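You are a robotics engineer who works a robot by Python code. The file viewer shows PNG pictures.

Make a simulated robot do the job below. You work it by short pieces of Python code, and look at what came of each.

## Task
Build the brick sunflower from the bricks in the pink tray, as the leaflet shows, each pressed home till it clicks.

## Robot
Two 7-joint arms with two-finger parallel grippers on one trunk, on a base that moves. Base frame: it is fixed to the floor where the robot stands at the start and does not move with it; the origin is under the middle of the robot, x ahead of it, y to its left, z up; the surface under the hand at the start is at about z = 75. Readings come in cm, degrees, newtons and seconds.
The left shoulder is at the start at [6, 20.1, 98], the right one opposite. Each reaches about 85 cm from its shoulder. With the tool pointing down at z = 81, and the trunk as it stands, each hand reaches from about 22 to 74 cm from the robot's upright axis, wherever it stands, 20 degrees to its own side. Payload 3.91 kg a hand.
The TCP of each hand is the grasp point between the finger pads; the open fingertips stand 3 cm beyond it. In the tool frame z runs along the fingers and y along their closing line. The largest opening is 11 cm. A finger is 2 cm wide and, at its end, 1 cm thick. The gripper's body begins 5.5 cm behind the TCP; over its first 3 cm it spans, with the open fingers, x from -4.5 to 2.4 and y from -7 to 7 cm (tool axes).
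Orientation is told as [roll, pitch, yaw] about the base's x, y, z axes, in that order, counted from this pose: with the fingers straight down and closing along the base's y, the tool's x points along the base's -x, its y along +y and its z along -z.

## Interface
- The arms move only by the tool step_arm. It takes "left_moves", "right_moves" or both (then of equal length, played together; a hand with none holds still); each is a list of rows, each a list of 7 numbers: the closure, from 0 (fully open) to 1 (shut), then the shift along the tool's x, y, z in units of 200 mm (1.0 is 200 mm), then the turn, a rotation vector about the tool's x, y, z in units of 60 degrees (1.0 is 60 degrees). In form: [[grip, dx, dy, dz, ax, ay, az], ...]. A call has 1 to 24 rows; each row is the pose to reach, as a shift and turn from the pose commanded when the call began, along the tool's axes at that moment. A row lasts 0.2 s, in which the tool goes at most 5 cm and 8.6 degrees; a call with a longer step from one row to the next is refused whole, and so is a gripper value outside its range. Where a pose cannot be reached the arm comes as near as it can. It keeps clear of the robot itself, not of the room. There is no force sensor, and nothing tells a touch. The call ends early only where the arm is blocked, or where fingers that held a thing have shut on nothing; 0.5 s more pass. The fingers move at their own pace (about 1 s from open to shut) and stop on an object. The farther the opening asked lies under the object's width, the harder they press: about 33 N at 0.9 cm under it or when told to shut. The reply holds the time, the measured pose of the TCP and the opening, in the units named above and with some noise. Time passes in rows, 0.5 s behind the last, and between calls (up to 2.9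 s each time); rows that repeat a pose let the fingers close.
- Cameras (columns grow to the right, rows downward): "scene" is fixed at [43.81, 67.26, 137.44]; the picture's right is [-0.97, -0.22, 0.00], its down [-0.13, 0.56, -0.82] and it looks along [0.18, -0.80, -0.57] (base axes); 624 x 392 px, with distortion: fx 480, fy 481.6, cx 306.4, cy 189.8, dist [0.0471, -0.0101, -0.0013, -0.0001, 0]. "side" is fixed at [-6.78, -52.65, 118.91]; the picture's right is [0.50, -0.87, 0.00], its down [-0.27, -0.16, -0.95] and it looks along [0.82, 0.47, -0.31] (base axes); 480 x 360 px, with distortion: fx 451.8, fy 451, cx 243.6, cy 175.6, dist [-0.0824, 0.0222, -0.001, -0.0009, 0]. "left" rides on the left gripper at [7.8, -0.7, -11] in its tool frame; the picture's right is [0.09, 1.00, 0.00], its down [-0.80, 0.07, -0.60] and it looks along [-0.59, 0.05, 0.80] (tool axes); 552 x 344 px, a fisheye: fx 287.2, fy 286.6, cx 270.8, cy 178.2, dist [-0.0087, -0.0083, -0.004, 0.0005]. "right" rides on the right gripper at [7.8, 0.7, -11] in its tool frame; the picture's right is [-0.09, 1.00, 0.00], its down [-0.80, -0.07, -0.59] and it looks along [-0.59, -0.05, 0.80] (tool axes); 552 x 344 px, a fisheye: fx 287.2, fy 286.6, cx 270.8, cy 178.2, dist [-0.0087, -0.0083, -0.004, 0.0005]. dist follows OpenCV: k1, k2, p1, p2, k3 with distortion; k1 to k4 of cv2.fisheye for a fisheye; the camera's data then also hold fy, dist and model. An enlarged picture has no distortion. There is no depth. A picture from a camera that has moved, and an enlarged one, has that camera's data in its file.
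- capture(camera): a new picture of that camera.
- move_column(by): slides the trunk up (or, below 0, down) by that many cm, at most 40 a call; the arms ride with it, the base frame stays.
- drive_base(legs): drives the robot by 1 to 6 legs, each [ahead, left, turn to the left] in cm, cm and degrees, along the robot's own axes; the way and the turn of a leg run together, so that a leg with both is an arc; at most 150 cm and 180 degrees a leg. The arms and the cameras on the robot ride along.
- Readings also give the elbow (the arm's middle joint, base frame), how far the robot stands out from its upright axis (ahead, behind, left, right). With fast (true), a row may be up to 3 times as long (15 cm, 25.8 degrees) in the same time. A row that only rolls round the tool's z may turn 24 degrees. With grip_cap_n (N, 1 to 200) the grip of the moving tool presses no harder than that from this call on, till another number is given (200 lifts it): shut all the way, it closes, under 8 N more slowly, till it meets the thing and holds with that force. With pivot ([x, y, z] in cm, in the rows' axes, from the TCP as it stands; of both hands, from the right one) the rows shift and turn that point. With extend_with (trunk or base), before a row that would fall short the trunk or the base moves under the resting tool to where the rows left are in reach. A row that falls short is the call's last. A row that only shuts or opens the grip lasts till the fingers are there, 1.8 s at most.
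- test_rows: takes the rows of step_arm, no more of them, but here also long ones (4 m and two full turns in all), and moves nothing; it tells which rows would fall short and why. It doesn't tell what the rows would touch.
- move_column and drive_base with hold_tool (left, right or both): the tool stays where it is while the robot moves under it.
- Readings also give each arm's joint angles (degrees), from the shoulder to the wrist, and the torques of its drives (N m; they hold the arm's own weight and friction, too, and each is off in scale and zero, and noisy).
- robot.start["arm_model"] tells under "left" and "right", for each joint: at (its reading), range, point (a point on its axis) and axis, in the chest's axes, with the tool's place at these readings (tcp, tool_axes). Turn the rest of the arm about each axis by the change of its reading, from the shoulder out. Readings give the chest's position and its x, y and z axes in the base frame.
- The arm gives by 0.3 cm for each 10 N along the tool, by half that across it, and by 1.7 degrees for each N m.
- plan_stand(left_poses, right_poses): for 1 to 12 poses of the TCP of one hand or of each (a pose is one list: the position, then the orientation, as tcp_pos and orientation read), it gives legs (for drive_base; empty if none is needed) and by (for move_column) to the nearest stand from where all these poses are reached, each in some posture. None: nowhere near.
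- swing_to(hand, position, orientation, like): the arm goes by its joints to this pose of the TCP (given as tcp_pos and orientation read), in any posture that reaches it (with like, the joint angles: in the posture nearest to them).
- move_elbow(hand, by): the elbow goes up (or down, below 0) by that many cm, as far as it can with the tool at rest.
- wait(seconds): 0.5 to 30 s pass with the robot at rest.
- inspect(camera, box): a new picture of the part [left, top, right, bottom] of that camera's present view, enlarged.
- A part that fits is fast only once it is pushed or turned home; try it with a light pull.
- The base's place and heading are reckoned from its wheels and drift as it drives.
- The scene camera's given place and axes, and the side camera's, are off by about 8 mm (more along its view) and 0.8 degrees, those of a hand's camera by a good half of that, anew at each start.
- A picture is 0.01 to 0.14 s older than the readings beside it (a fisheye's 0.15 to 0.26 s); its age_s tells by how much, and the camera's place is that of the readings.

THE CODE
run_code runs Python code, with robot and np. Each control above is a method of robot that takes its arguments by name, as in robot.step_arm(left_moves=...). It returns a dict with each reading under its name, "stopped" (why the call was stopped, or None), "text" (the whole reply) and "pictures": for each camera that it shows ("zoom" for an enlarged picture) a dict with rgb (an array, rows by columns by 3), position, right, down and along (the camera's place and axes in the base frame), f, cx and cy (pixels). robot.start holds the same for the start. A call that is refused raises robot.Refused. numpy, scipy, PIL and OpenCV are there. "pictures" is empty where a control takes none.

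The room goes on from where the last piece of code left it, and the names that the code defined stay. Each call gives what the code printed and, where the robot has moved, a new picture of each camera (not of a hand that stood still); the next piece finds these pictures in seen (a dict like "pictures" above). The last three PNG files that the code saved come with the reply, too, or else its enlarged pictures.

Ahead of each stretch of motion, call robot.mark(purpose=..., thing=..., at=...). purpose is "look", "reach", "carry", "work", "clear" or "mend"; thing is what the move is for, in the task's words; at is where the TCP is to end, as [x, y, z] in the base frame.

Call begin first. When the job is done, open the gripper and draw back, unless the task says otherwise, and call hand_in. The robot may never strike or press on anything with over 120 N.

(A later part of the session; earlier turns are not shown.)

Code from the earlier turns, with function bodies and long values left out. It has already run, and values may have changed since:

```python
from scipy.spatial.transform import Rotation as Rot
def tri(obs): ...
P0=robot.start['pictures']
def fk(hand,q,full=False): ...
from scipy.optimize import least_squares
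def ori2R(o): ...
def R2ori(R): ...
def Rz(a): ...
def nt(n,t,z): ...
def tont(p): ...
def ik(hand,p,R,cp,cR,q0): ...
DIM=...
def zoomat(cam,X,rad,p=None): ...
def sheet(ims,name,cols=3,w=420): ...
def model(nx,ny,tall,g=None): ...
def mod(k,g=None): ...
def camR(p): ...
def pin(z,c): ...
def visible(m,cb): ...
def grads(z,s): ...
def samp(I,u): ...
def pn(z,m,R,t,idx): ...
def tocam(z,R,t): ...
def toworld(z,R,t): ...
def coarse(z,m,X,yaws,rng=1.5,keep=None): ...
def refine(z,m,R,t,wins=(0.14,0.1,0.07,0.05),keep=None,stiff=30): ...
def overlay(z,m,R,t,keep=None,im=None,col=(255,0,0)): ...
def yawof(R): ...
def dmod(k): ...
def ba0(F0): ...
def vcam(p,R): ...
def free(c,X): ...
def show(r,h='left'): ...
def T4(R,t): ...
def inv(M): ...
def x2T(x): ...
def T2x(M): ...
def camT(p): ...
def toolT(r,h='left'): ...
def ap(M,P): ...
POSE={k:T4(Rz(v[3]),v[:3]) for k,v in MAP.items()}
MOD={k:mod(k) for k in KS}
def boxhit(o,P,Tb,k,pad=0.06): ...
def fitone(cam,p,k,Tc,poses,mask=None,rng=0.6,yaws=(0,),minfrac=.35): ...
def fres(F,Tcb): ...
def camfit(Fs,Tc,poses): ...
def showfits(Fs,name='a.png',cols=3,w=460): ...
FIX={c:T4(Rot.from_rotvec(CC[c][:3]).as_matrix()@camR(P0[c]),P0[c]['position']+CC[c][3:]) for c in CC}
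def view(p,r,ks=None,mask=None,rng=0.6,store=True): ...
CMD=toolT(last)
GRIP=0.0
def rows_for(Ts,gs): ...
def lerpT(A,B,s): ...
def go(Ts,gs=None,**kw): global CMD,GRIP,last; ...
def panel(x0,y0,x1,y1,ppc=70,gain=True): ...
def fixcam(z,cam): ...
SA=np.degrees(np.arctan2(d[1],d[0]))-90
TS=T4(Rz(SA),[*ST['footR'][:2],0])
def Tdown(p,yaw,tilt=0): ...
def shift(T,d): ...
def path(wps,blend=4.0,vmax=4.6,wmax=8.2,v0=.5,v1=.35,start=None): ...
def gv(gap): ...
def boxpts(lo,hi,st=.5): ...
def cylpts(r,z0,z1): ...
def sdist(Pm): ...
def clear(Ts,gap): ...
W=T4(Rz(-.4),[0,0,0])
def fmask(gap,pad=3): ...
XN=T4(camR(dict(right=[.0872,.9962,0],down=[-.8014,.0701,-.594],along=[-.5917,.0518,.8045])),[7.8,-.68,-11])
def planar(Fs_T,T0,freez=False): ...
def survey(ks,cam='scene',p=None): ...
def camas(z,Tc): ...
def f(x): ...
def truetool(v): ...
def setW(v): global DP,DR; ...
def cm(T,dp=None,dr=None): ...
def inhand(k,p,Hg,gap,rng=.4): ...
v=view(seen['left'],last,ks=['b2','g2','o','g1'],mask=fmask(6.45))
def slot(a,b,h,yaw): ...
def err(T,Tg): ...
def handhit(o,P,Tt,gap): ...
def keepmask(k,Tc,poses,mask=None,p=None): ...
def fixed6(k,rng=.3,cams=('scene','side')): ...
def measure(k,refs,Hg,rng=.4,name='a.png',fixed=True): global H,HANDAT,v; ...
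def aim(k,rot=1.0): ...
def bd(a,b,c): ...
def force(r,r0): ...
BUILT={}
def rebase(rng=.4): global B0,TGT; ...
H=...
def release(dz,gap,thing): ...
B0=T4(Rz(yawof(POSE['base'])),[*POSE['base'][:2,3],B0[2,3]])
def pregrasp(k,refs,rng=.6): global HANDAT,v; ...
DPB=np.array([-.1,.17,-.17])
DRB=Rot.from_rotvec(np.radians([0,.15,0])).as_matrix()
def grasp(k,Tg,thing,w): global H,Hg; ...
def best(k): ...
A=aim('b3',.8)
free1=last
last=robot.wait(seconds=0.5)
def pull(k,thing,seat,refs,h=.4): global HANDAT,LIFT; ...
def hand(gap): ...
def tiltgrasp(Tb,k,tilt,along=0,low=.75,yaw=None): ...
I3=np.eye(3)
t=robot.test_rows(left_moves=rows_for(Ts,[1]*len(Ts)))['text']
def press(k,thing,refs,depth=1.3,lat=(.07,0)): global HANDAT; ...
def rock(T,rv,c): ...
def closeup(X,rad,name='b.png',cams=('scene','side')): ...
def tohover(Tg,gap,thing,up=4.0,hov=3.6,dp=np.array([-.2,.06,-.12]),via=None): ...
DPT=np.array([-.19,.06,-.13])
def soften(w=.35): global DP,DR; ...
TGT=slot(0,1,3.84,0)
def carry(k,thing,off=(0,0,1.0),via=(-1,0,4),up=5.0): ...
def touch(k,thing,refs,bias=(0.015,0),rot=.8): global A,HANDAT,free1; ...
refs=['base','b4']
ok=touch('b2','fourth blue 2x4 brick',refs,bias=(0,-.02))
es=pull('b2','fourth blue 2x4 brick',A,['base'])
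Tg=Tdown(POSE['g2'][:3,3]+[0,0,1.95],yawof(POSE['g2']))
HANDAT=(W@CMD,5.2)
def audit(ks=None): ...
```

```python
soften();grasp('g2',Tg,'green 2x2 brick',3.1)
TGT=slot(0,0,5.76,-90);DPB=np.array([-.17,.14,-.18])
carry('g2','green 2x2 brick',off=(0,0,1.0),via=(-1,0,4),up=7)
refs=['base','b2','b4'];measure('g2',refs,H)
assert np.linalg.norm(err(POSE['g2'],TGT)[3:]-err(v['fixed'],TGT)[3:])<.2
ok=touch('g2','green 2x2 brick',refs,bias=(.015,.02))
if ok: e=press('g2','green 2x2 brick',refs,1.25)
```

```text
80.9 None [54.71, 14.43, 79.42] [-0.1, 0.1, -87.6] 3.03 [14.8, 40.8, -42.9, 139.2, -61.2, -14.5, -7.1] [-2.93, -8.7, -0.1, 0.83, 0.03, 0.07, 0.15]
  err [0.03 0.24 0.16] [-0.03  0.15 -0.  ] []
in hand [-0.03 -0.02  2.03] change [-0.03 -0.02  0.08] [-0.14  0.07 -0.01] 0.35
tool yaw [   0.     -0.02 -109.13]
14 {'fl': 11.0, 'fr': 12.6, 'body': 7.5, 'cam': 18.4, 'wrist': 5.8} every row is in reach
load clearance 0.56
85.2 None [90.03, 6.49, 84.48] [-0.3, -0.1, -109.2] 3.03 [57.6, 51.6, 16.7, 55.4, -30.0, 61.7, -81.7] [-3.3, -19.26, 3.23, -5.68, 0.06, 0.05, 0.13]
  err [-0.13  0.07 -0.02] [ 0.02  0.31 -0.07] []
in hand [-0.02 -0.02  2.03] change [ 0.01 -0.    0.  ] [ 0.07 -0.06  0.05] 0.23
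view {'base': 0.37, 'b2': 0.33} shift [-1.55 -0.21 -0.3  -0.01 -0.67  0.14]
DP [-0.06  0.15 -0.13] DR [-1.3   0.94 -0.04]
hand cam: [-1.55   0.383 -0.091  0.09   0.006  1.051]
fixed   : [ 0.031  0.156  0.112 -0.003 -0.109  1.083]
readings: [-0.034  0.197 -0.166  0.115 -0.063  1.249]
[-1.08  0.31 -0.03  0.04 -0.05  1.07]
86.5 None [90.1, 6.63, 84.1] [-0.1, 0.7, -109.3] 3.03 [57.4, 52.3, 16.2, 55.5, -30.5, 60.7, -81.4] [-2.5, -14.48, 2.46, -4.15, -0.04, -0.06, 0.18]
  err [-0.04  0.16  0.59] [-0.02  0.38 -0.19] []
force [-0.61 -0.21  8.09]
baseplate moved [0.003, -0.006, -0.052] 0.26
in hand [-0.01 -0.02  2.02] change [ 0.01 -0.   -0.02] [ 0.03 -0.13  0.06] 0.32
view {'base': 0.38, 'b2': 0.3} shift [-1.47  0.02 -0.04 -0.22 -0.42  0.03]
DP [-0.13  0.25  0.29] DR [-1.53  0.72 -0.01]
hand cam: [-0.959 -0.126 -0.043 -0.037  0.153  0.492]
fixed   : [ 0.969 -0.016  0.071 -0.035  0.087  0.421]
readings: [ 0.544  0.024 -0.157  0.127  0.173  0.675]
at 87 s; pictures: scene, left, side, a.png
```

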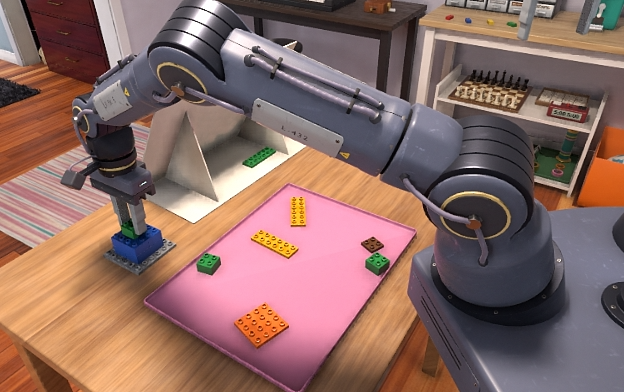

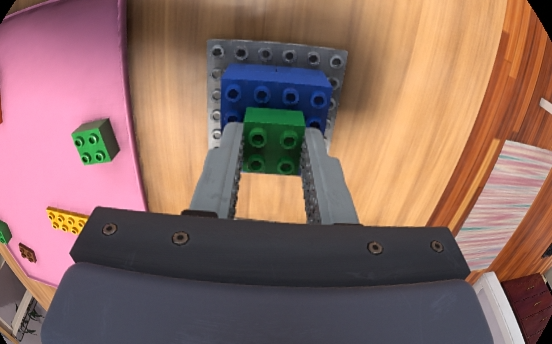

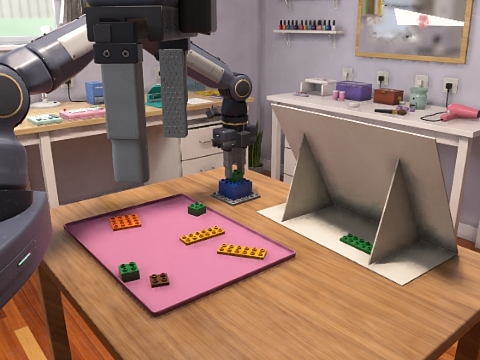

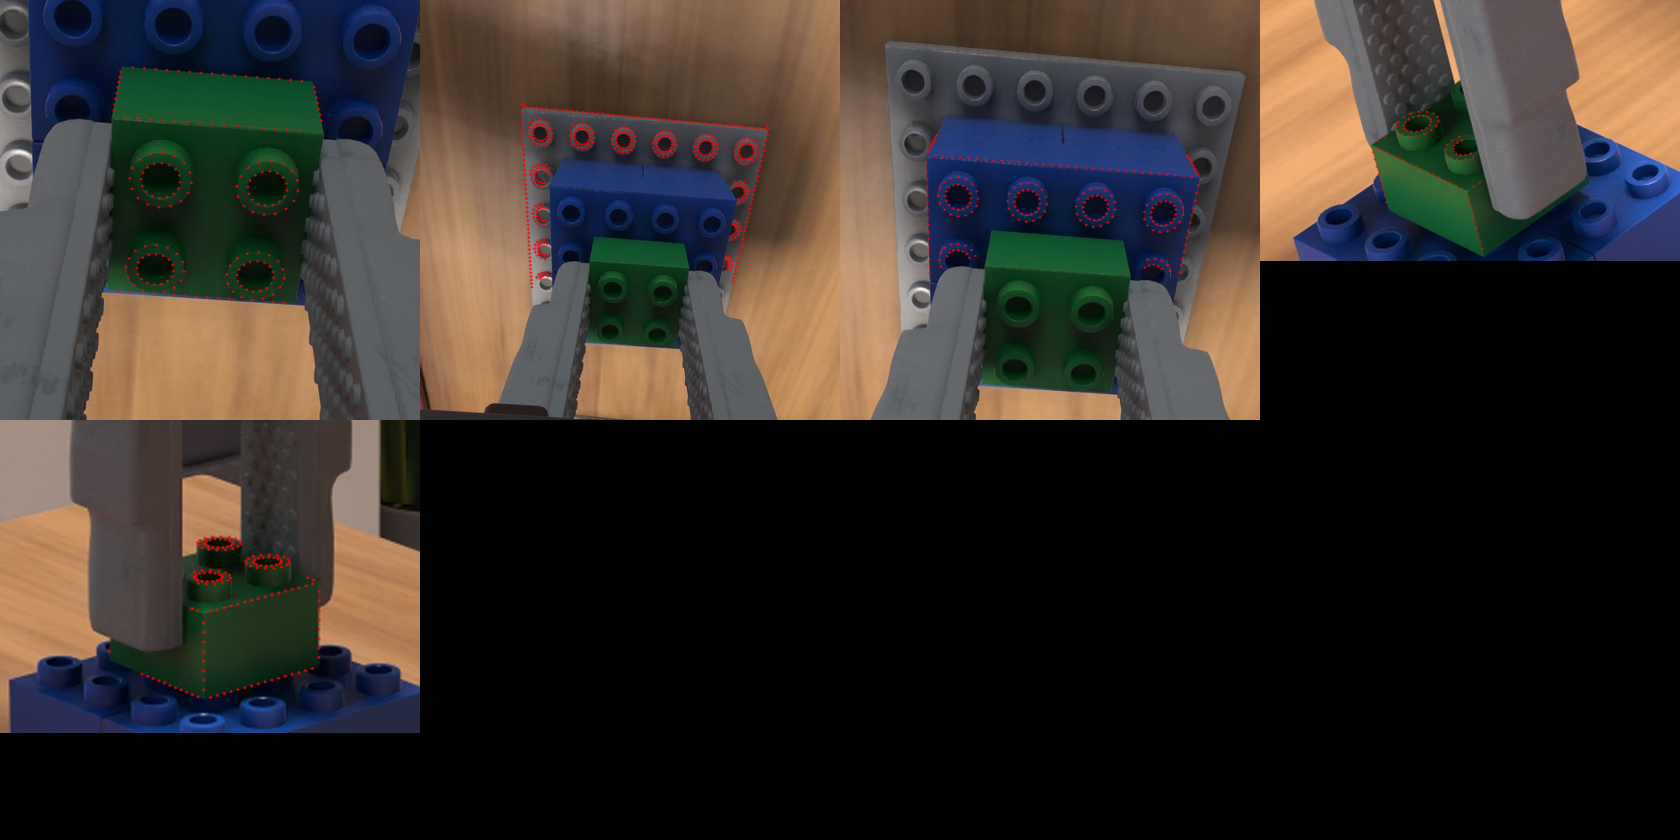

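```python
def camfit(Fs,Tc,poses):
    Rp=Tc[:3,:3].copy()
    for it in range(3):
        def f(x):
            T=Tc@x2T(x)
            return np.r_[np.concatenate([fres(F,inv(T)@poses[F['k']]) for F in Fs]),np.tile(np.degrees(Rot.from_matrix(T[:3,:3]@Rp.T).as_rotvec())*1.5,120)]
        so=least_squares(f,np.zeros(6));so=least_squares(f,so.x,loss='soft_l1',f_scale=.5);Tc=Tc@x2T(so.x)
        if it<2:
            for F in Fs:
                T=inv(Tc)@poses[F['k']];F.update(refine(F['z'],MOD[F['k']],T[:3,:3],T[:3,3],wins=(.07,.05),keep=F['keep'],stiff=1500));F['T']=T4(F['R'],F['t'])
    return Tc,{F['k']:round(float(np.median(abs(fres(F,inv(Tc)@poses[F['k']])))),2) for F in Fs},so.jac.T@so.jac
def best(k):
    e=err(POSE[k],TGT);er=err(W@lerpT(v['told']@inv(XN),v['tool'],.5)@H,TGT);e[:3]=(e[:3]+er[:3])/2
    if 'fixed' in v:
        ef=err(v['fixed'],TGT)-[.1,0,.1,0,0,-.02];e[3:]=.45*e[3:]+.55*ef[3:];e[:3]=.6*e[:3]+.4*ef[:3]
    Rb=B0[:3,:3];POSE[k]=T4(Rot.from_rotvec(np.radians(Rb@e[:3])).as_matrix()@TGT[:3,:3],TGT[:3,3]+Rb@e[3:]);return e
refs=['b2','b4'];measure('g2',refs,H)
def nudge(k,thing,refs,gain=1.6,dz=.15):
    global A,HANDAT
    e=best(k);h=DIM[k][2];eb=e[3:5]+h*np.radians([-e[1],e[0]]);print('at the studs',e,eb)
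    c=ap(A@H,[0,0,-h]);A=shift(rock(A,-e[:3],c),bd(*(-gain*(eb-[.015,0])),0))
    robot.mark(purpose='work',thing=thing,at=A[:3,3].round(1).tolist())
    go([lerpT(CMD,shift(A,[0,0,dz+.2]),.6),shift(A,[0,0,dz]),shift(A,[0,0,.05])]);print('force',force(last,free1))
    POSE[k]=shift(TGT,[0,0,.33]);HANDAT=(POSE[k]@inv(H),last['left_finger_gap']);rebase();measure(k,refs,H)
    e=best(k);return np.hypot(e[3]-.015,e[4])<.05 and e[5]<.385
ok=nudge('g2','green 2x2 brick',refs)
if ok: e=press('g2','green 2x2 brick',refs,1.25)
```

```text
in hand [-0.01 -0.02  2.02] change [-0.  0.  0.] [ 0.01 -0.01  0.01] 0.29
view {'b2': 0.26} shift [-0.   -0.01  0.   -0.21 -0.02  0.13]
DP [-0.16  0.15  0.24] DR [-0.11  0.34 -0.06]
hand cam: [ 0.493  0.001 -0.108 -0.035  0.099  0.439]
fixed   : [ 1.01   0.055  0.111 -0.036  0.089  0.422]
readings: [ 0.534  0.037 -0.169  0.127  0.172  0.673]
at the studs [ 0.67  0.03 -0.08 -0.04  0.09  0.44] [-0.04  0.12]
87.3 None [90.1, 6.61, 84.1] [0.1, 0.3, -109.4] 3.03 [57.6, 52.2, 16.4, 55.6, -30.3, 60.5, -81.5] [-4.05, -13.86, 3.28, -3.81, 0.38, -0.31, 0.19]
  err [-0.07  0.3   0.62] [ 0.19  0.13 -0.37] []
force [-1.39  2.03  8.99]
baseplate moved [0.014, -0.049, 0.016] 0.26
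in hand [-0.01 -0.02  2.02] change [ 0. -0. -0.] [ 0.01 -0.04 -0.03] 0.35
view {'b2': 0.24} shift [-0.01 -0.   -0.01 -0.08 -0.01  0.19]
DP [-0.2   0.28  0.25] DR [ 0.13  0.16 -0.15]
hand cam: [ 0.07  -0.1   -0.103 -0.04   0.11   0.428]
fixed   : [ 0.612 -0.035  0.08  -0.043  0.101  0.416]
readings: [ 0.105 -0.109 -0.217  0.055  0.199  0.692]
at 87 s; pictures: scene, side, a.png
```

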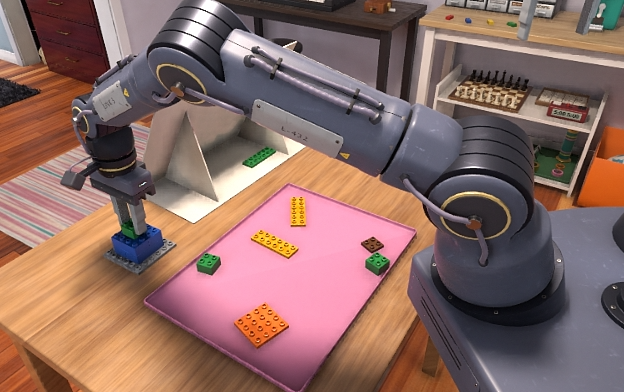

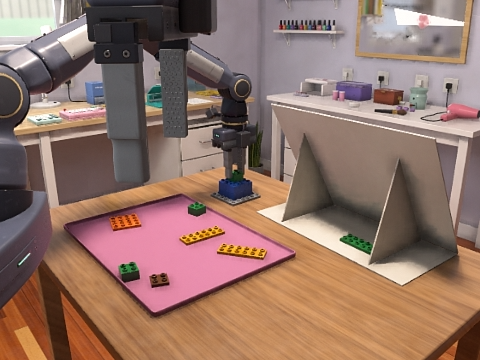

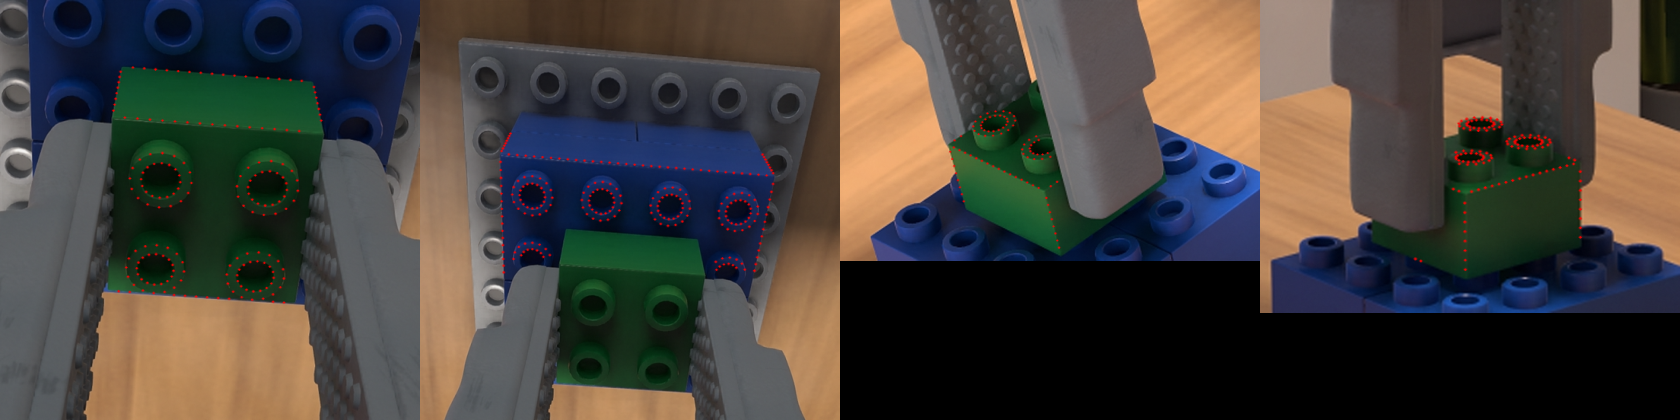

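```python
def reseat(k,thing,refs,rows):
    global HANDAT
    robot.mark(purpose='mend',thing=thing,at=A[:3,3].round(1).tolist())
    go([shift(A,bd(*r)) for r in rows]);print('force',force(last,free1))
    POSE[k]=shift(TGT,[0,0,.33]);HANDAT=(POSE[k]@inv(H),last['left_finger_gap']);rebase();measure(k,refs,H)
    e=best(k);return np.hypot(e[3]-.015,e[4])<.05 and e[5]<.385
A=shift(A,bd(-.01,.04,.1))
ok=reseat('g2','green 2x2 brick',refs,[(-.05,.11,.4),(-.02,.05,.62),(0,0,.58),(0,0,.47),(0,0,.33),(0,0,.2)])
if ok: e=press('g2','green 2x2 brick',refs,1.25)
```

```text
88.6 None [90.15, 6.36, 83.95] [0.2, 0.2, -109.4] 3.03 [57.5, 52.0, 16.3, 55.9, -30.2, 60.3, -81.4] [-2.86, -17.77, 2.67, -5.04, -0.07, -0.14, 0.2]
  err [-0.02  0.01  0.22] [ 0.06  0.07 -0.37] []
force [-0.84 -0.43  3.61]
baseplate moved [0.0, -0.0, 0.027] 0.26
in hand [-0.02 -0.02  2.03] change [-0.01  0.    0.01] [-0.02  0.13 -0.01] 0.27
view {'b2': 0.29} shift [-0.   -0.01 -0.   -0.12  0.02  0.05]
DP [-0.24  0.06  0.1 ] DR [ 0.08  0.18 -0.22]
hand cam: [ 0.155 -0.121 -0.195 -0.021 -0.083  0.507]
fixed   : [ 0.537 -0.03   0.018 -0.022 -0.092  0.411]
readings: [ 0.164 -0.178 -0.27   0.152 -0.041  0.581]
at 89 s; pictures: scene, side, a.png
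```

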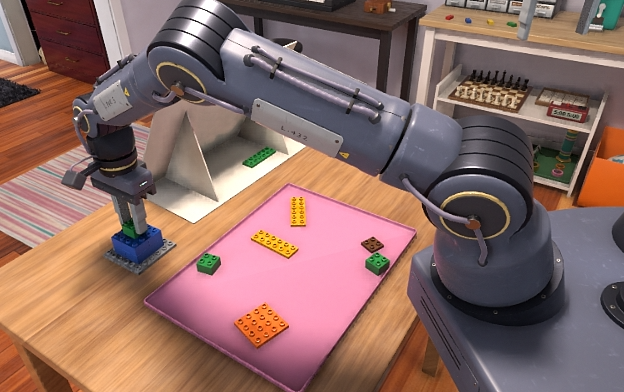

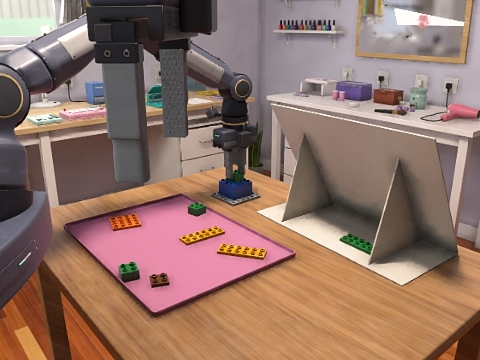

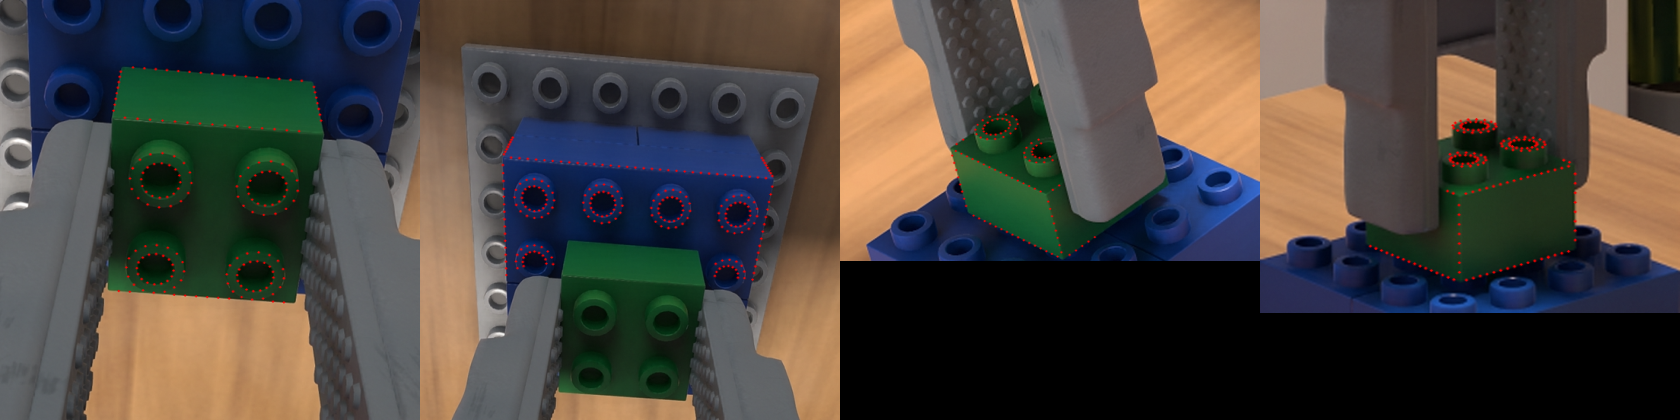

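```python
A=shift(A,bd(.08,.22,0))
ok=reseat('g2','green 2x2 brick',refs,[(-.04,-.11,.26),(0,0,.24),(0,0,.18)])
if ok: e=press('g2','green 2x2 brick',refs,1.25)
```

```text
89.5 None [90.34, 6.71, 83.88] [0.1, 0.2, -109.4] 3.03 [57.8, 52.4, 16.4, 55.1, -30.1, 60.7, -82.0] [-3.13, -18.48, 3.23, -5.51, -0.05, 0.07, 0.18]
  err [0.02 0.18 0.17] [ 0.09  0.16 -0.37] []
force [-0.02 -0.26  1.01]
baseplate moved [0.131, 0.224, -0.077] 0.26
in hand [-0.02 -0.02  2.03] change [-0. -0.  0.] [ 0.01  0.01 -0.01] 0.22
view {'b2': 0.24} shift [-0.    0.01 -0.03 -0.23  0.04  0.19]
DP [-0.15  0.11 -0.06] DR [ 0.08  0.2  -0.21]
hand cam: [ 0.154 -0.087 -0.095 -0.008 -0.004  0.325]
fixed   : [ 0.449 -0.173  0.118 -0.01   0.001  0.321]
readings: [ 0.168 -0.111 -0.191  0.176  0.138  0.505]
90.4 None [90.4, 6.63, 83.52] [0.3, 0.2, -109.1] 3.03 [57.8, 53.1, 16.3, 54.6, -30.1, 60.3, -82.1] [-2.19, -6.86, 0.92, -0.84, 0.02, -0.56, 0.18]
  err [0.17 0.07 1.24] [ 0.03 -0.02 -0.07] []
force [-2.72  0.58 23.26]
baseplate moved [0.009, 0.016, 0.0] 0.26
in hand [-0.02 -0.02  2.04] change [-0.  0.  0.] [-0.01 -0.01 -0.01] 0.28
view {'b2': 0.26} shift [-0.   -0.01  0.01 -0.13 -0.05  0.14]
DP [-0.07  0.11  1.05] DR [-0.14 -0.07 -0.12]
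hand cam: [ 0.027 -0.42   0.003 -0.013 -0.001  0.01 ]
fixed   : [ 0.32  -0.362  0.134 -0.009 -0.002 -0.003]
readings: [ 0.099 -0.377  0.036  0.168  0.048  0.171]
at 90 s; pictures: scene, left, side, a.png
```

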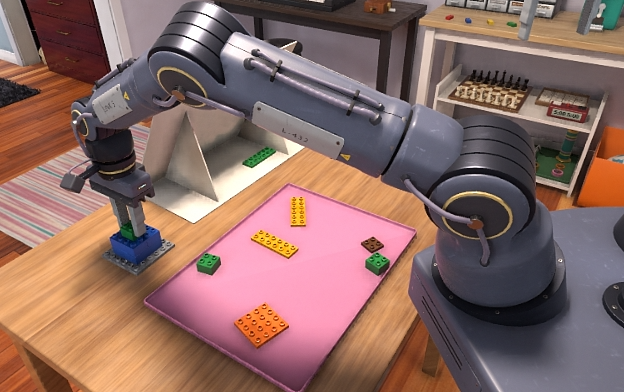

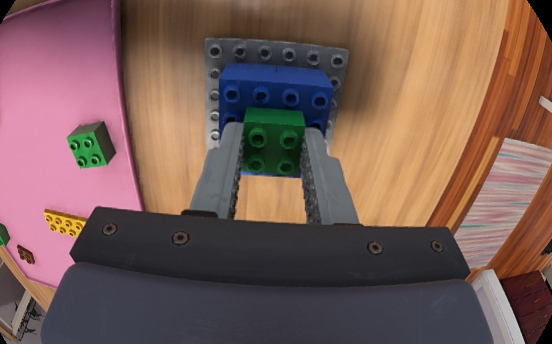

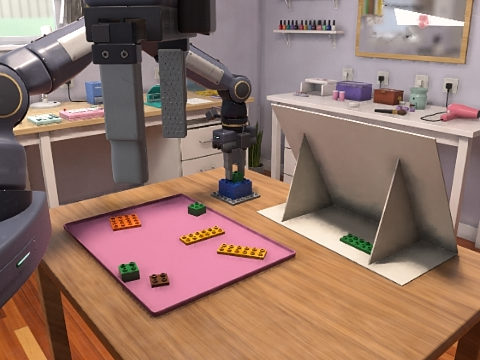

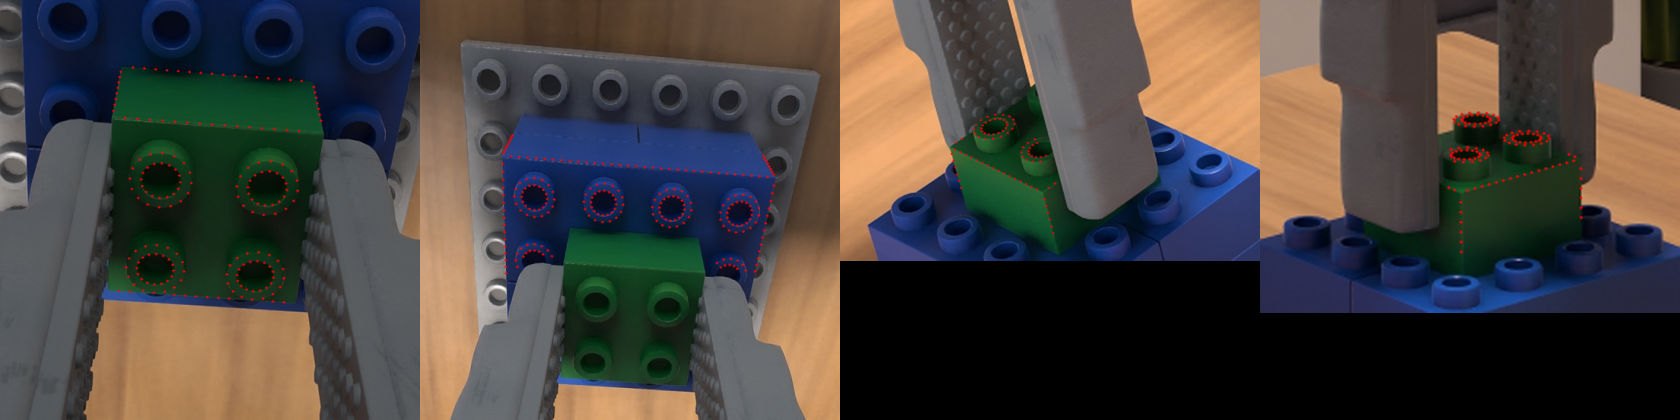

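```python
es=pull('g2','green 2x2 brick',shift(A,[0,0,-.05]),['base'])
assert es['base'][5]>.2
def hook(u,vv,z,tilt=30,yaw=0):
    T=Tdown([0,0,0],SA+yaw,tilt);T[:3,3]=ap(TS,[u,vv,z])-T[:3,:3]@[1,0,3];return T
dp0=np.array([-.02,.1,-.12])
Tpre=cm(hook(6.3,7.2,77.6),dp0,I3);Tpp=cm(hook(-8,8.3,81.5),dp0,I3)
S=shift(CMD,[0,0,-LIFT-.03]);U=shift(S,[0,0,4.0])
M=lerpT(U,Tpp,.42);M[:3,3]=ap(inv(W)@TS,[-12,37,86])
Ts=path([U,M,Tpp,shift(Tpre,bd(-.25,0,.08))],blend=[1.5,8,7],start=S,v1=.25)+[Tpre];gs=[gv(5.2)]*3+[gv(4.0)]*(len(Ts)-3)
print(len(Ts),clear(Ts,5.2),clear([inv(W)@hook(7.4,7.05,75.42)],4.0))
assert min(clear(Ts,5.2).values())>1.0
release(LIFT+.03,5.2,'green 2x2 brick')
t=robot.test_rows(left_moves=rows_for(Ts,gs))['text'];print(t);assert t.startswith('every')
robot.mark(purpose='reach',thing='green 2x6 plate under the leaflet stand',at=cm(hook(7.4,7.05,75.42),dp0,I3)[:3,3].round(1).tolist())
go(Ts,gs);HANDAT=(W@CMD,4.0);rebase();audit(['g2'])
pregrasp('gp',[]);print(ap(inv(TS)@truetool(v),[[1,2,3],[1,-2,3]]))
```

```text
91.4 None [90.21, 6.53, 83.73] [0.2, 0.2, -109.2] 3.03 [57.6, 52.2, 16.1, 55.5, -30.0, 60.5, -81.8] [-3.66, -19.65, 3.37, -5.97, 0.03, 0.14, 0.18]
  err [-0.11 -0.   -0.15] [ 0.06  0.07 -0.17] []
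g2 [ 0.509 -0.074 -0.022 -0.075 -0.098  0.369]
base [ 0.159 -0.148 -0.006 -0.046 -0.089  0.372]
18 {'fl': 6.4, 'fr': 2.7, 'body': 1.0, 'cam': 10.2, 'wrist': 1.8} {'fl': 6.6, 'fr': 3.3, 'body': 1.0, 'cam': 8.8, 'wrist': 2.1}
Traceback (most recent call last):
  File "code60", line 12, in <module>
    assert min(clear(Ts,5.2).values())>1.0
           ^^^^^^^^^^^^^^^^^^^^^^^^^^^^^^^
AssertionError
at 91 s; pictures: scene, left, side, a.png
```

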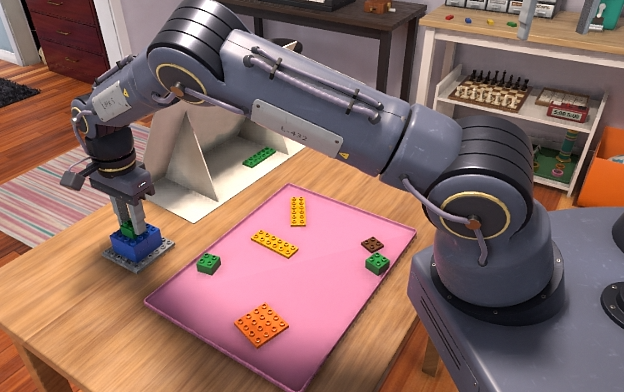

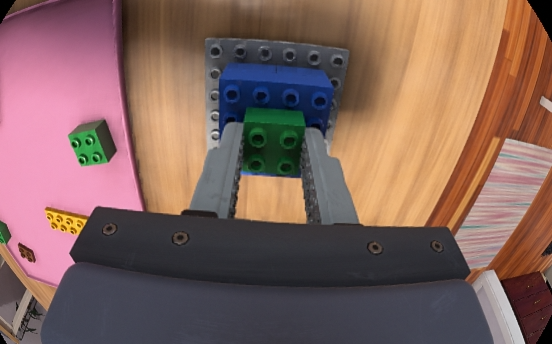

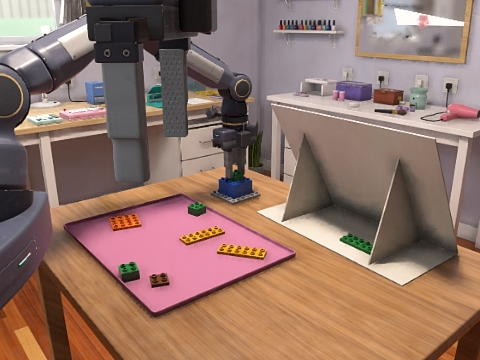

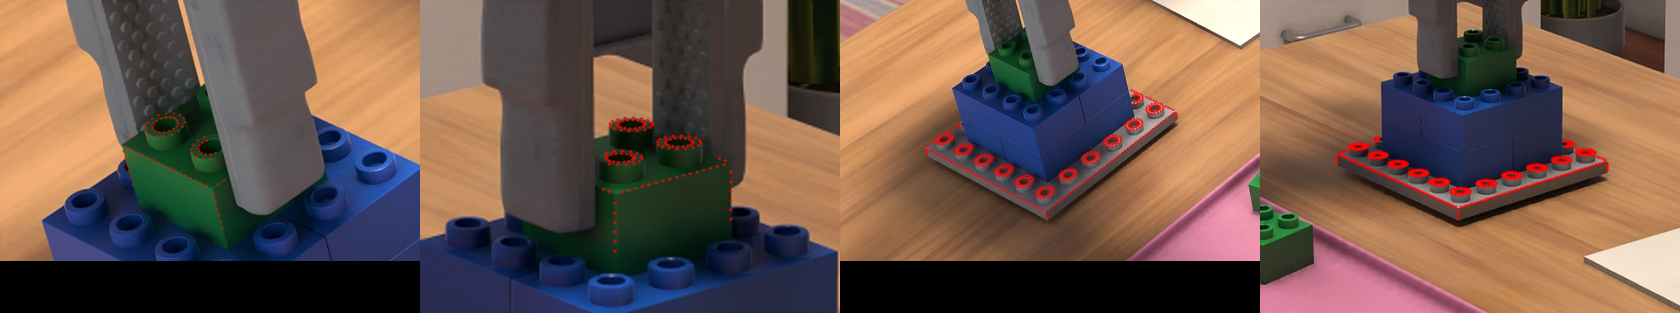

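```python
Tpre=cm(hook(6.0,7.6,77.6,32),dp0,I3);Tpp=cm(hook(-8,9,81.5,32),dp0,I3)
M=lerpT(U,Tpp,.42);M[:3,3]=ap(inv(W)@TS,[-12,37,86])
Ts=path([U,M,Tpp,shift(Tpre,bd(-.25,0,.08))],blend=[1.5,8,7],start=S,v1=.25)+[Tpre];gs=[gv(5.2)]*3+[gv(4.0)]*(len(Ts)-3)
print(len(Ts),clear(Ts,5.2))
assert min(clear(Ts,5.2).values())>1.0
release(LIFT+.03,5.2,'green 2x2 brick')
t=robot.test_rows(left_moves=rows_for(Ts,gs))['text'];print(t);assert t.startswith('every')
robot.mark(purpose='reach',thing='green 2x6 plate under the leaflet stand',at=cm(hook(7.4,7.05,75.42,32),dp0,I3)[:3,3].round(1).tolist())
go(Ts,gs);HANDAT=(W@CMD,4.0);rebase();audit(['g2'])
pregrasp('gp',[]);print(ap(inv(TS)@truetool(v),[[1,2,3],[1,-2,3]]));closeup(POSE['g2'][:3,3]-[0,0,1.2],2.6)
```

```text
18 {'fl': 6.9, 'fr': 3.1, 'body': 1.4, 'cam': 10.8, 'wrist': 2.7}
92.6 None [90.28, 6.56, 83.66] [0.0, 0.2, -108.8] 5.24 [57.5, 52.7, 16.0, 55.2, -29.9, 60.4, -81.5] [-3.27, -19.47, 3.39, -5.27, 0.03, -0.02, 0.14]
  err [-0.04  0.03  0.18] [0.12 0.26 0.23] []
every row is in reach
96.7 None [78.82, -29.68, 80.76] [0.2, -32.0, -23.1] 4.04 [-2.6, 75.1, -41.7, 54.8, 2.7, 24.7, 35.7] [-6.56, -19.02, -1.58, -5.9, -0.13, -0.48, 0.19]
  err [-0.13  0.26 -0.03] [ 0.16 -0.07  0.02] []
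baseplate moved [-0.09, -0.03, 0.465] 0.23
g2 [ 0.132 -0.259  0.162  0.015 -0.013 -0.02 ] [0.2, 0.36]
gp [ 0.01 -0.01] 0.02 0.19 | 
view {'gp': 0.15} shift [-0.03  0.01 -0.02 -0.08 -0.06 -0.04]
DP [-0.21  0.23 -0.08] DR [ 0.02 -0.1  -0.12]
[[ 5.78  9.64 77.64]
 [ 5.77  5.64 77.63]]
at 97 s; pictures: scene, left, side, a.png, b.png
```

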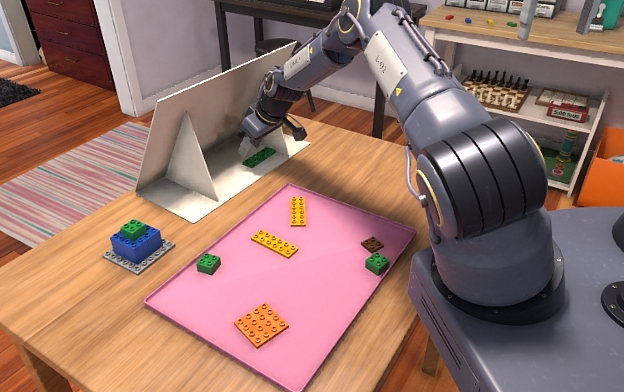

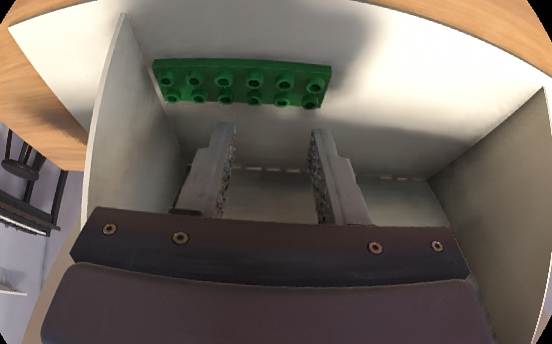

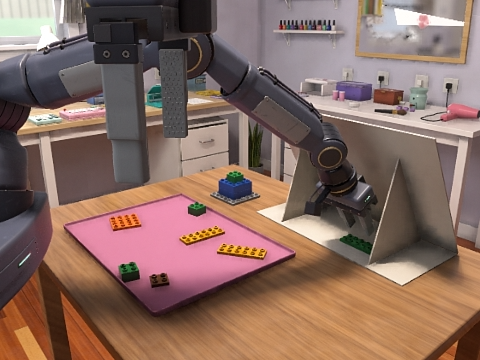

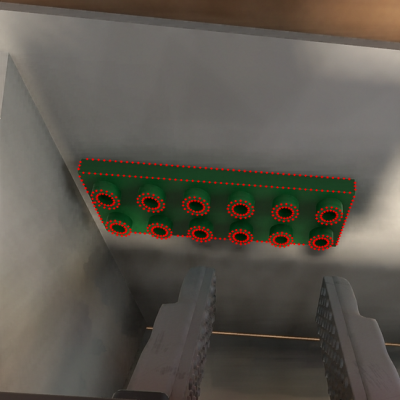

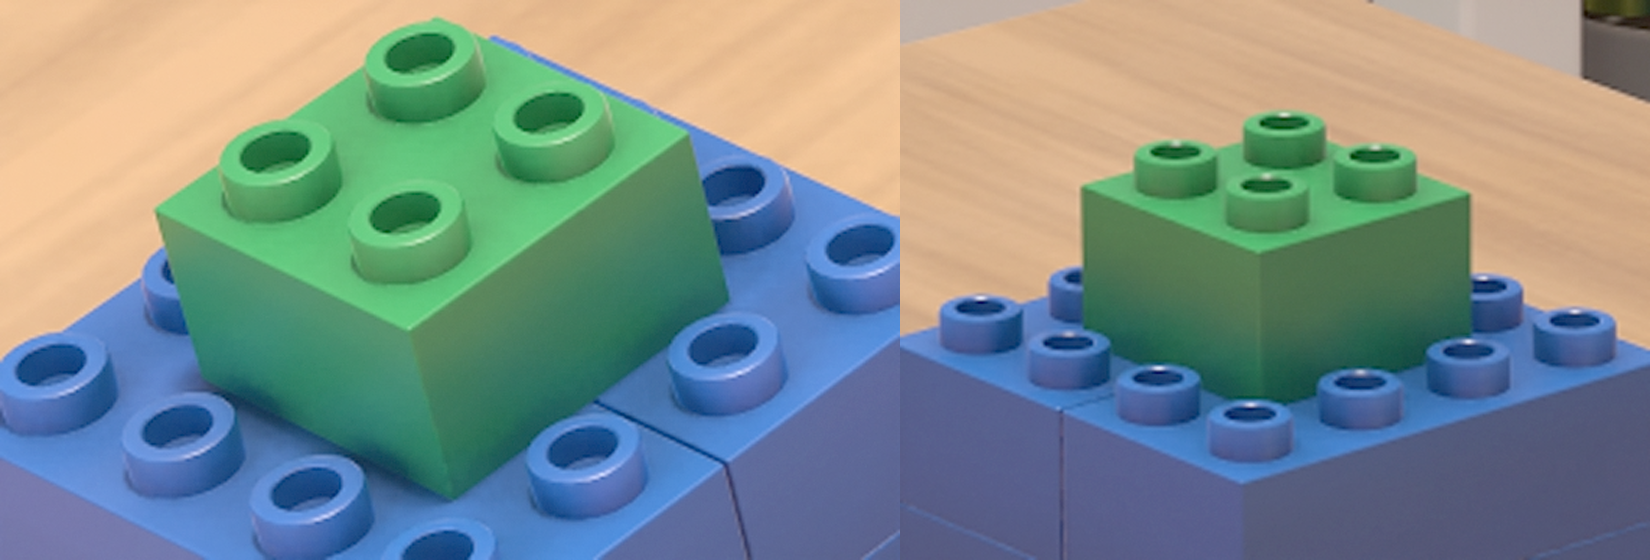

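```python
DP=np.array([-.14,.16,-.1]);DR=I3
hk=lambda u,vv,z:cm(hook(u,vv,z,32))
Ts=[hk(6.9,7.3,77.2),hk(7.5,7.05,76.3),hk(7.4,7.0,75.6),hk(6.9,7.0,75.42)]+[hk(u,7.0+.03*(6.9-u),75.41) for u in(6.0,4.7,3.3,1.9,.6,-.6,-1.6)]+[hk(-2.4,7.28,75.22),hk(-2.9,7.3,75.17),hk(-3.05,7.3,75.17)]
print(clear(Ts,4.0));t=robot.test_rows(left_moves=rows_for(Ts,[GRIP]*len(Ts)))['text'];print(t);assert t.startswith('every')
robot.mark(purpose='work',thing='green 2x6 plate',at=Ts[-1][:3,3].round(1).tolist());go(Ts)
POSE['gp']=T4(POSE['gp'][:3,:3],ap(TS,[-4.9,5.9,75.53]));HANDAT=(W@CMD,4.0)
def locate(k,rng=1.2,yaws=np.arange(-15,16,2.5),freez=True):
    FT=[(fitone(c,P0[c],k,FIX[c],POSE,rng=rng,yaws=yaws),FIX[c]) for c in('scene','side')];FT=[x for x in FT if x[0] is not None]
    POSE[k],e=planar(FT,POSE[k],freez);print(k,T2x(inv(TS)@POSE[k]),e);showfits([F for F,_ in FT],'b.png',2,620)
locate('gp')
```

```text
{'fl': 6.1, 'fr': 3.2, 'body': 0.9, 'cam': 8.8, 'wrist': 1.9}
every row is in reach
99.9 None [70.58, -26.54, 78.44] [0.0, -32.1, -23.3] 4.04 [-14.5, 74.4, -45.4, 76.4, 3.9, 11.3, 42.1] [-6.01, -16.28, -2.08, -4.12, -0.01, -0.28, 0.18]
  err [-0.04  0.2   0.1 ] [-0.04 -0.09 -0.29] []
gp [ 0.    0.   89.87 -4.83  5.6  75.52] 0.20671673430056817
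at 100 s; pictures: scene, left, side, b.png
```

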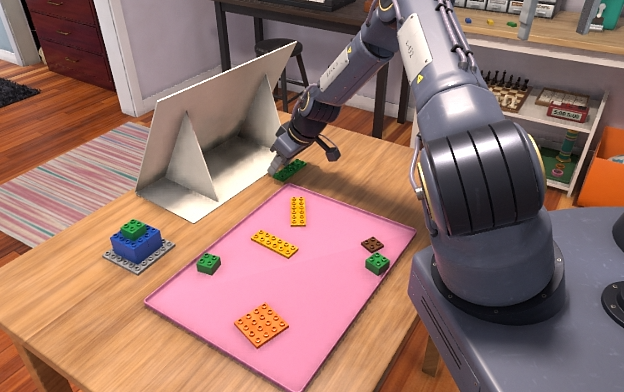

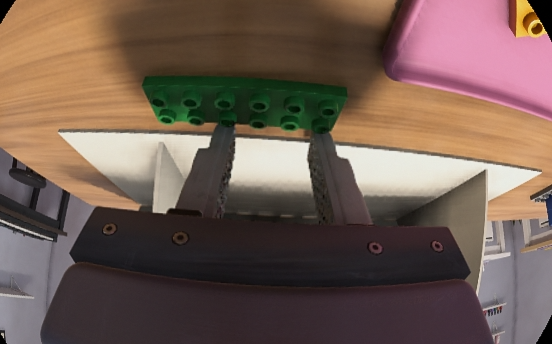

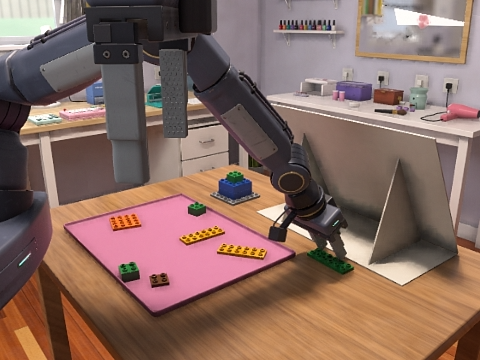

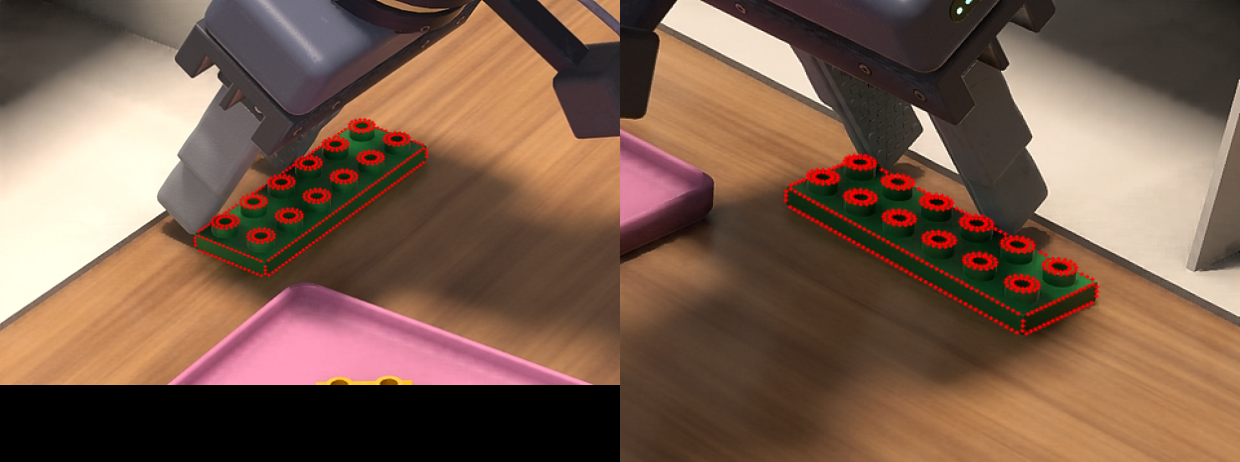

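```python
Tg=Tdown(POSE['gp'][:3,3]+[0,0,3-.47],yawof(POSE['gp'])-90)
Th=cm(shift(Tg,[0,0,1.6]))
U=hk(-2.8,7.2,77.0)
Ts=path([U,shift(Th,[0,0,.1])],blend=.6,v1=.3)+[Th];gs=[GRIP]+[0.0]*(len(Ts)-1)
print(len(Ts),clear(Ts,11),clear([cm(Tg)],11),[ap(inv(TS)@W@T,[1,0,3]).round(1).tolist() for T in Ts])
assert min(clear(Ts,11).values())>.9
robot.mark(purpose='reach',thing='green 2x6 plate',at=cm(Tg)[:3,3].round(1).tolist());go(Ts,gs)
pregrasp('gp',['y2','y1']);print(ap(inv(POSE['gp'])@truetool(v),[[0,5.5,3],[0,-5.5,3]]))
```

```text
7 {'fl': 11.5, 'fr': 1.7, 'body': 4.4, 'cam': 15.4, 'wrist': 1.6} {'fl': 11.4, 'fr': 3.5, 'body': 4.1, 'cam': 15.0, 'wrist': 1.6} [[-2.8, 7.0, 76.9], [-3.5, 6.6, 76.9], [-4.3, 6.2, 76.8], [-5.0, 5.9, 76.8], [-5.4, 5.6, 76.8], [-5.6, 5.5, 76.8], [-5.6, 5.5, 76.7]]
101.7 None [68.86, -27.68, 79.87] [0.1, 0.2, -23.2] 10.98 [3.1, 72.3, -25.1, 48.0, 5.1, 57.7, 28.5] [-7.16, -19.62, 0.44, -6.06, 0.04, 0.0, 0.23]
  err [-0.14  0.21  0.12] [ 0.17  0.14 -0.06] []
gp [-0.08  0.05] -0.1 0.2 | 
view {'gp': 0.12} shift [ 0.02  0.04 -0.1  -0.09  0.05  0.06]
DP [-0.02  0.05 -0.04] DR [-0.01  0.15  0.06]
[[ 5.44 -0.14  1.18]
 [-5.56 -0.16  1.19]]
at 102 s; pictures: scene, left, side, a.png
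```

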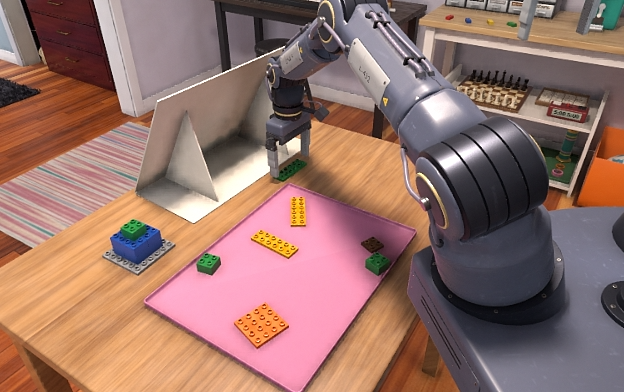

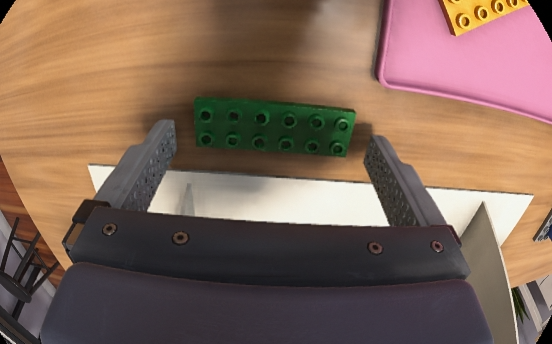

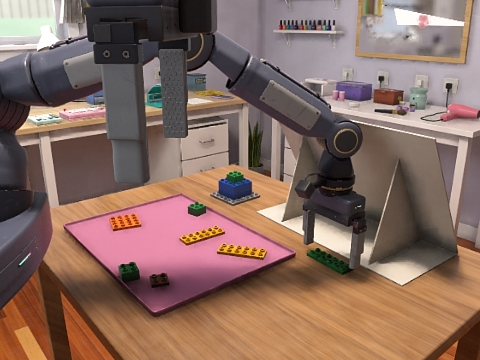

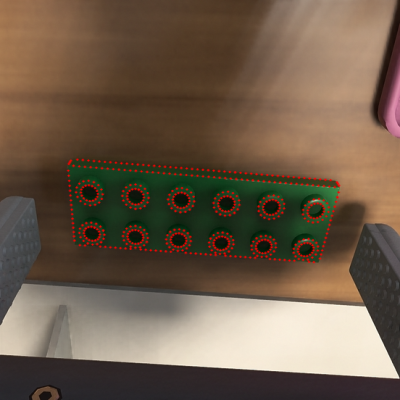

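```python
DP=DP+[-.04,.03,-.02];grasp('gp',Tg,'green 2x6 plate',9.5)
assert H[2,3]<2.7
TGT=slot(0,0,6.40,90)
def carry(k,thing,off=(0,0,.85),via=(-1,0,3.5),up=5.0,mids=()):
    Tp=cm(TGT@inv(H),DPB,DRB);Th=shift(Tp,bd(*off));print('tool yaw',R2ori(Tp[:3,:3]))
    U=shift(CMD,[0,0,up]) if np.isscalar(up) else shift(CMD,bd(*up));Ms=[]
    for i,m in enumerate(mids):
        M=lerpT(U,Th,(i+1)/(len(mids)+.5));M[:3,3]=ap(inv(W)@TS,m);Ms.append(M)
    Ts=path([U]+Ms+[shift(Th,bd(*via)),shift(Th,[0,0,.25])],blend=[3.5]+[7]*len(Ms)+[3],v1=.22)+[shift(Th,[0,0,.1]),shift(Th,[0,0,.03]),Th]
    c=clear(Ts,last['left_finger_gap']);t=robot.test_rows(left_moves=rows_for(Ts,[1]*len(Ts)))['text'];print(len(Ts),c,t)
    BP=ap(H,boxpts([-DIM[k][0]*.8,-DIM[k][1]*.8,-DIM[k][2]],[DIM[k][0]*.8,DIM[k][1]*.8,0],.4));Td=[lerpT(a,b,s) for a,b in zip(Ts,Ts[1:]) for s in(0,.33,.66)]
    def bdist(P,j):
        q=ap(inv(POSE[j]),P);return np.linalg.norm(np.maximum(0,np.c_[abs(q[:,0])-DIM[j][0]*.8,abs(q[:,1])-DIM[j][1]*.8,q[:,2]-.45]),axis=1).min()
    dm=min(bdist(ap(W@T,BP)+DPB,j) for T in Td[:-12] for j in POSE if j!=k);print('load clearance',round(dm,2))
    assert t.startswith('every') and min(c.values())>1.4 and dm>1.0
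    robot.mark(purpose='carry',thing=thing,at=Tp[:3,3].round(1).tolist());go(Ts,1.0)
DPB=np.array([-.15,.12,-.15])
carry('gp','green 2x6 plate',up=(-2.5,0,7),mids=[(-8,38,90)])
refs=['base','b2','b4','g2'];measure('gp',refs,H)
```

```text
103.7 None [68.84, -27.78, 78.23] [0.2, 0.3, -23.0] 9.47 [3.7, 74.1, -25.0, 47.2, 5.0, 56.7, 28.7] [-6.71, -19.3, 0.42, -5.82, 0.02, -0.03, 0.17]
  err [-0.08  0.03  0.12] [0.29 0.35 0.2 ] []
in hand [-0.08 -0.02  2.5 ] change [-0.08 -0.02 -0.03] [ 0.04 -0.5   0.19] 0.25
tool yaw [  0.09   0.36 -18.55]
17 {'fl': 8.8, 'fr': 4.7, 'body': 4.9, 'cam': 12.4, 'wrist': 2.5} every row is in reach
load clearance 2.17
107.5 None [90.22, 6.64, 85.3] [-0.1, 0.6, -18.7] 9.47 [39.4, 51.8, -23.8, 55.3, 7.3, 59.8, -8.9] [-4.38, -18.33, 0.07, -6.45, 0.01, 0.17, 0.23]
  err [ 0.05  0.07 -0.13] [-0.11  0.29 -0.14] []
in hand [-0.08 -0.02  2.5 ] change [-0.  0.  0.] [0.06 0.25 0.07] 0.25
view {'base': 0.23, 'b2': 0.44, 'b4': 0.32, 'g2': 1.11} shift [-0.2  -0.04 -0.06  0.1  -0.27 -0.01]
DP [-0.17  0.22 -0.2 ] DR [-0.21  0.11 -0.21]
hand cam: [-0.243  0.139 -0.279 -0.042  0.077  0.797]
fixed   : [ 0.084  0.597 -0.06   0.001  0.03   0.803]
readings: [-0.199  0.344 -0.264  0.174  0.011  0.895]
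at 108 s; pictures: scene, left, side, a.png
```

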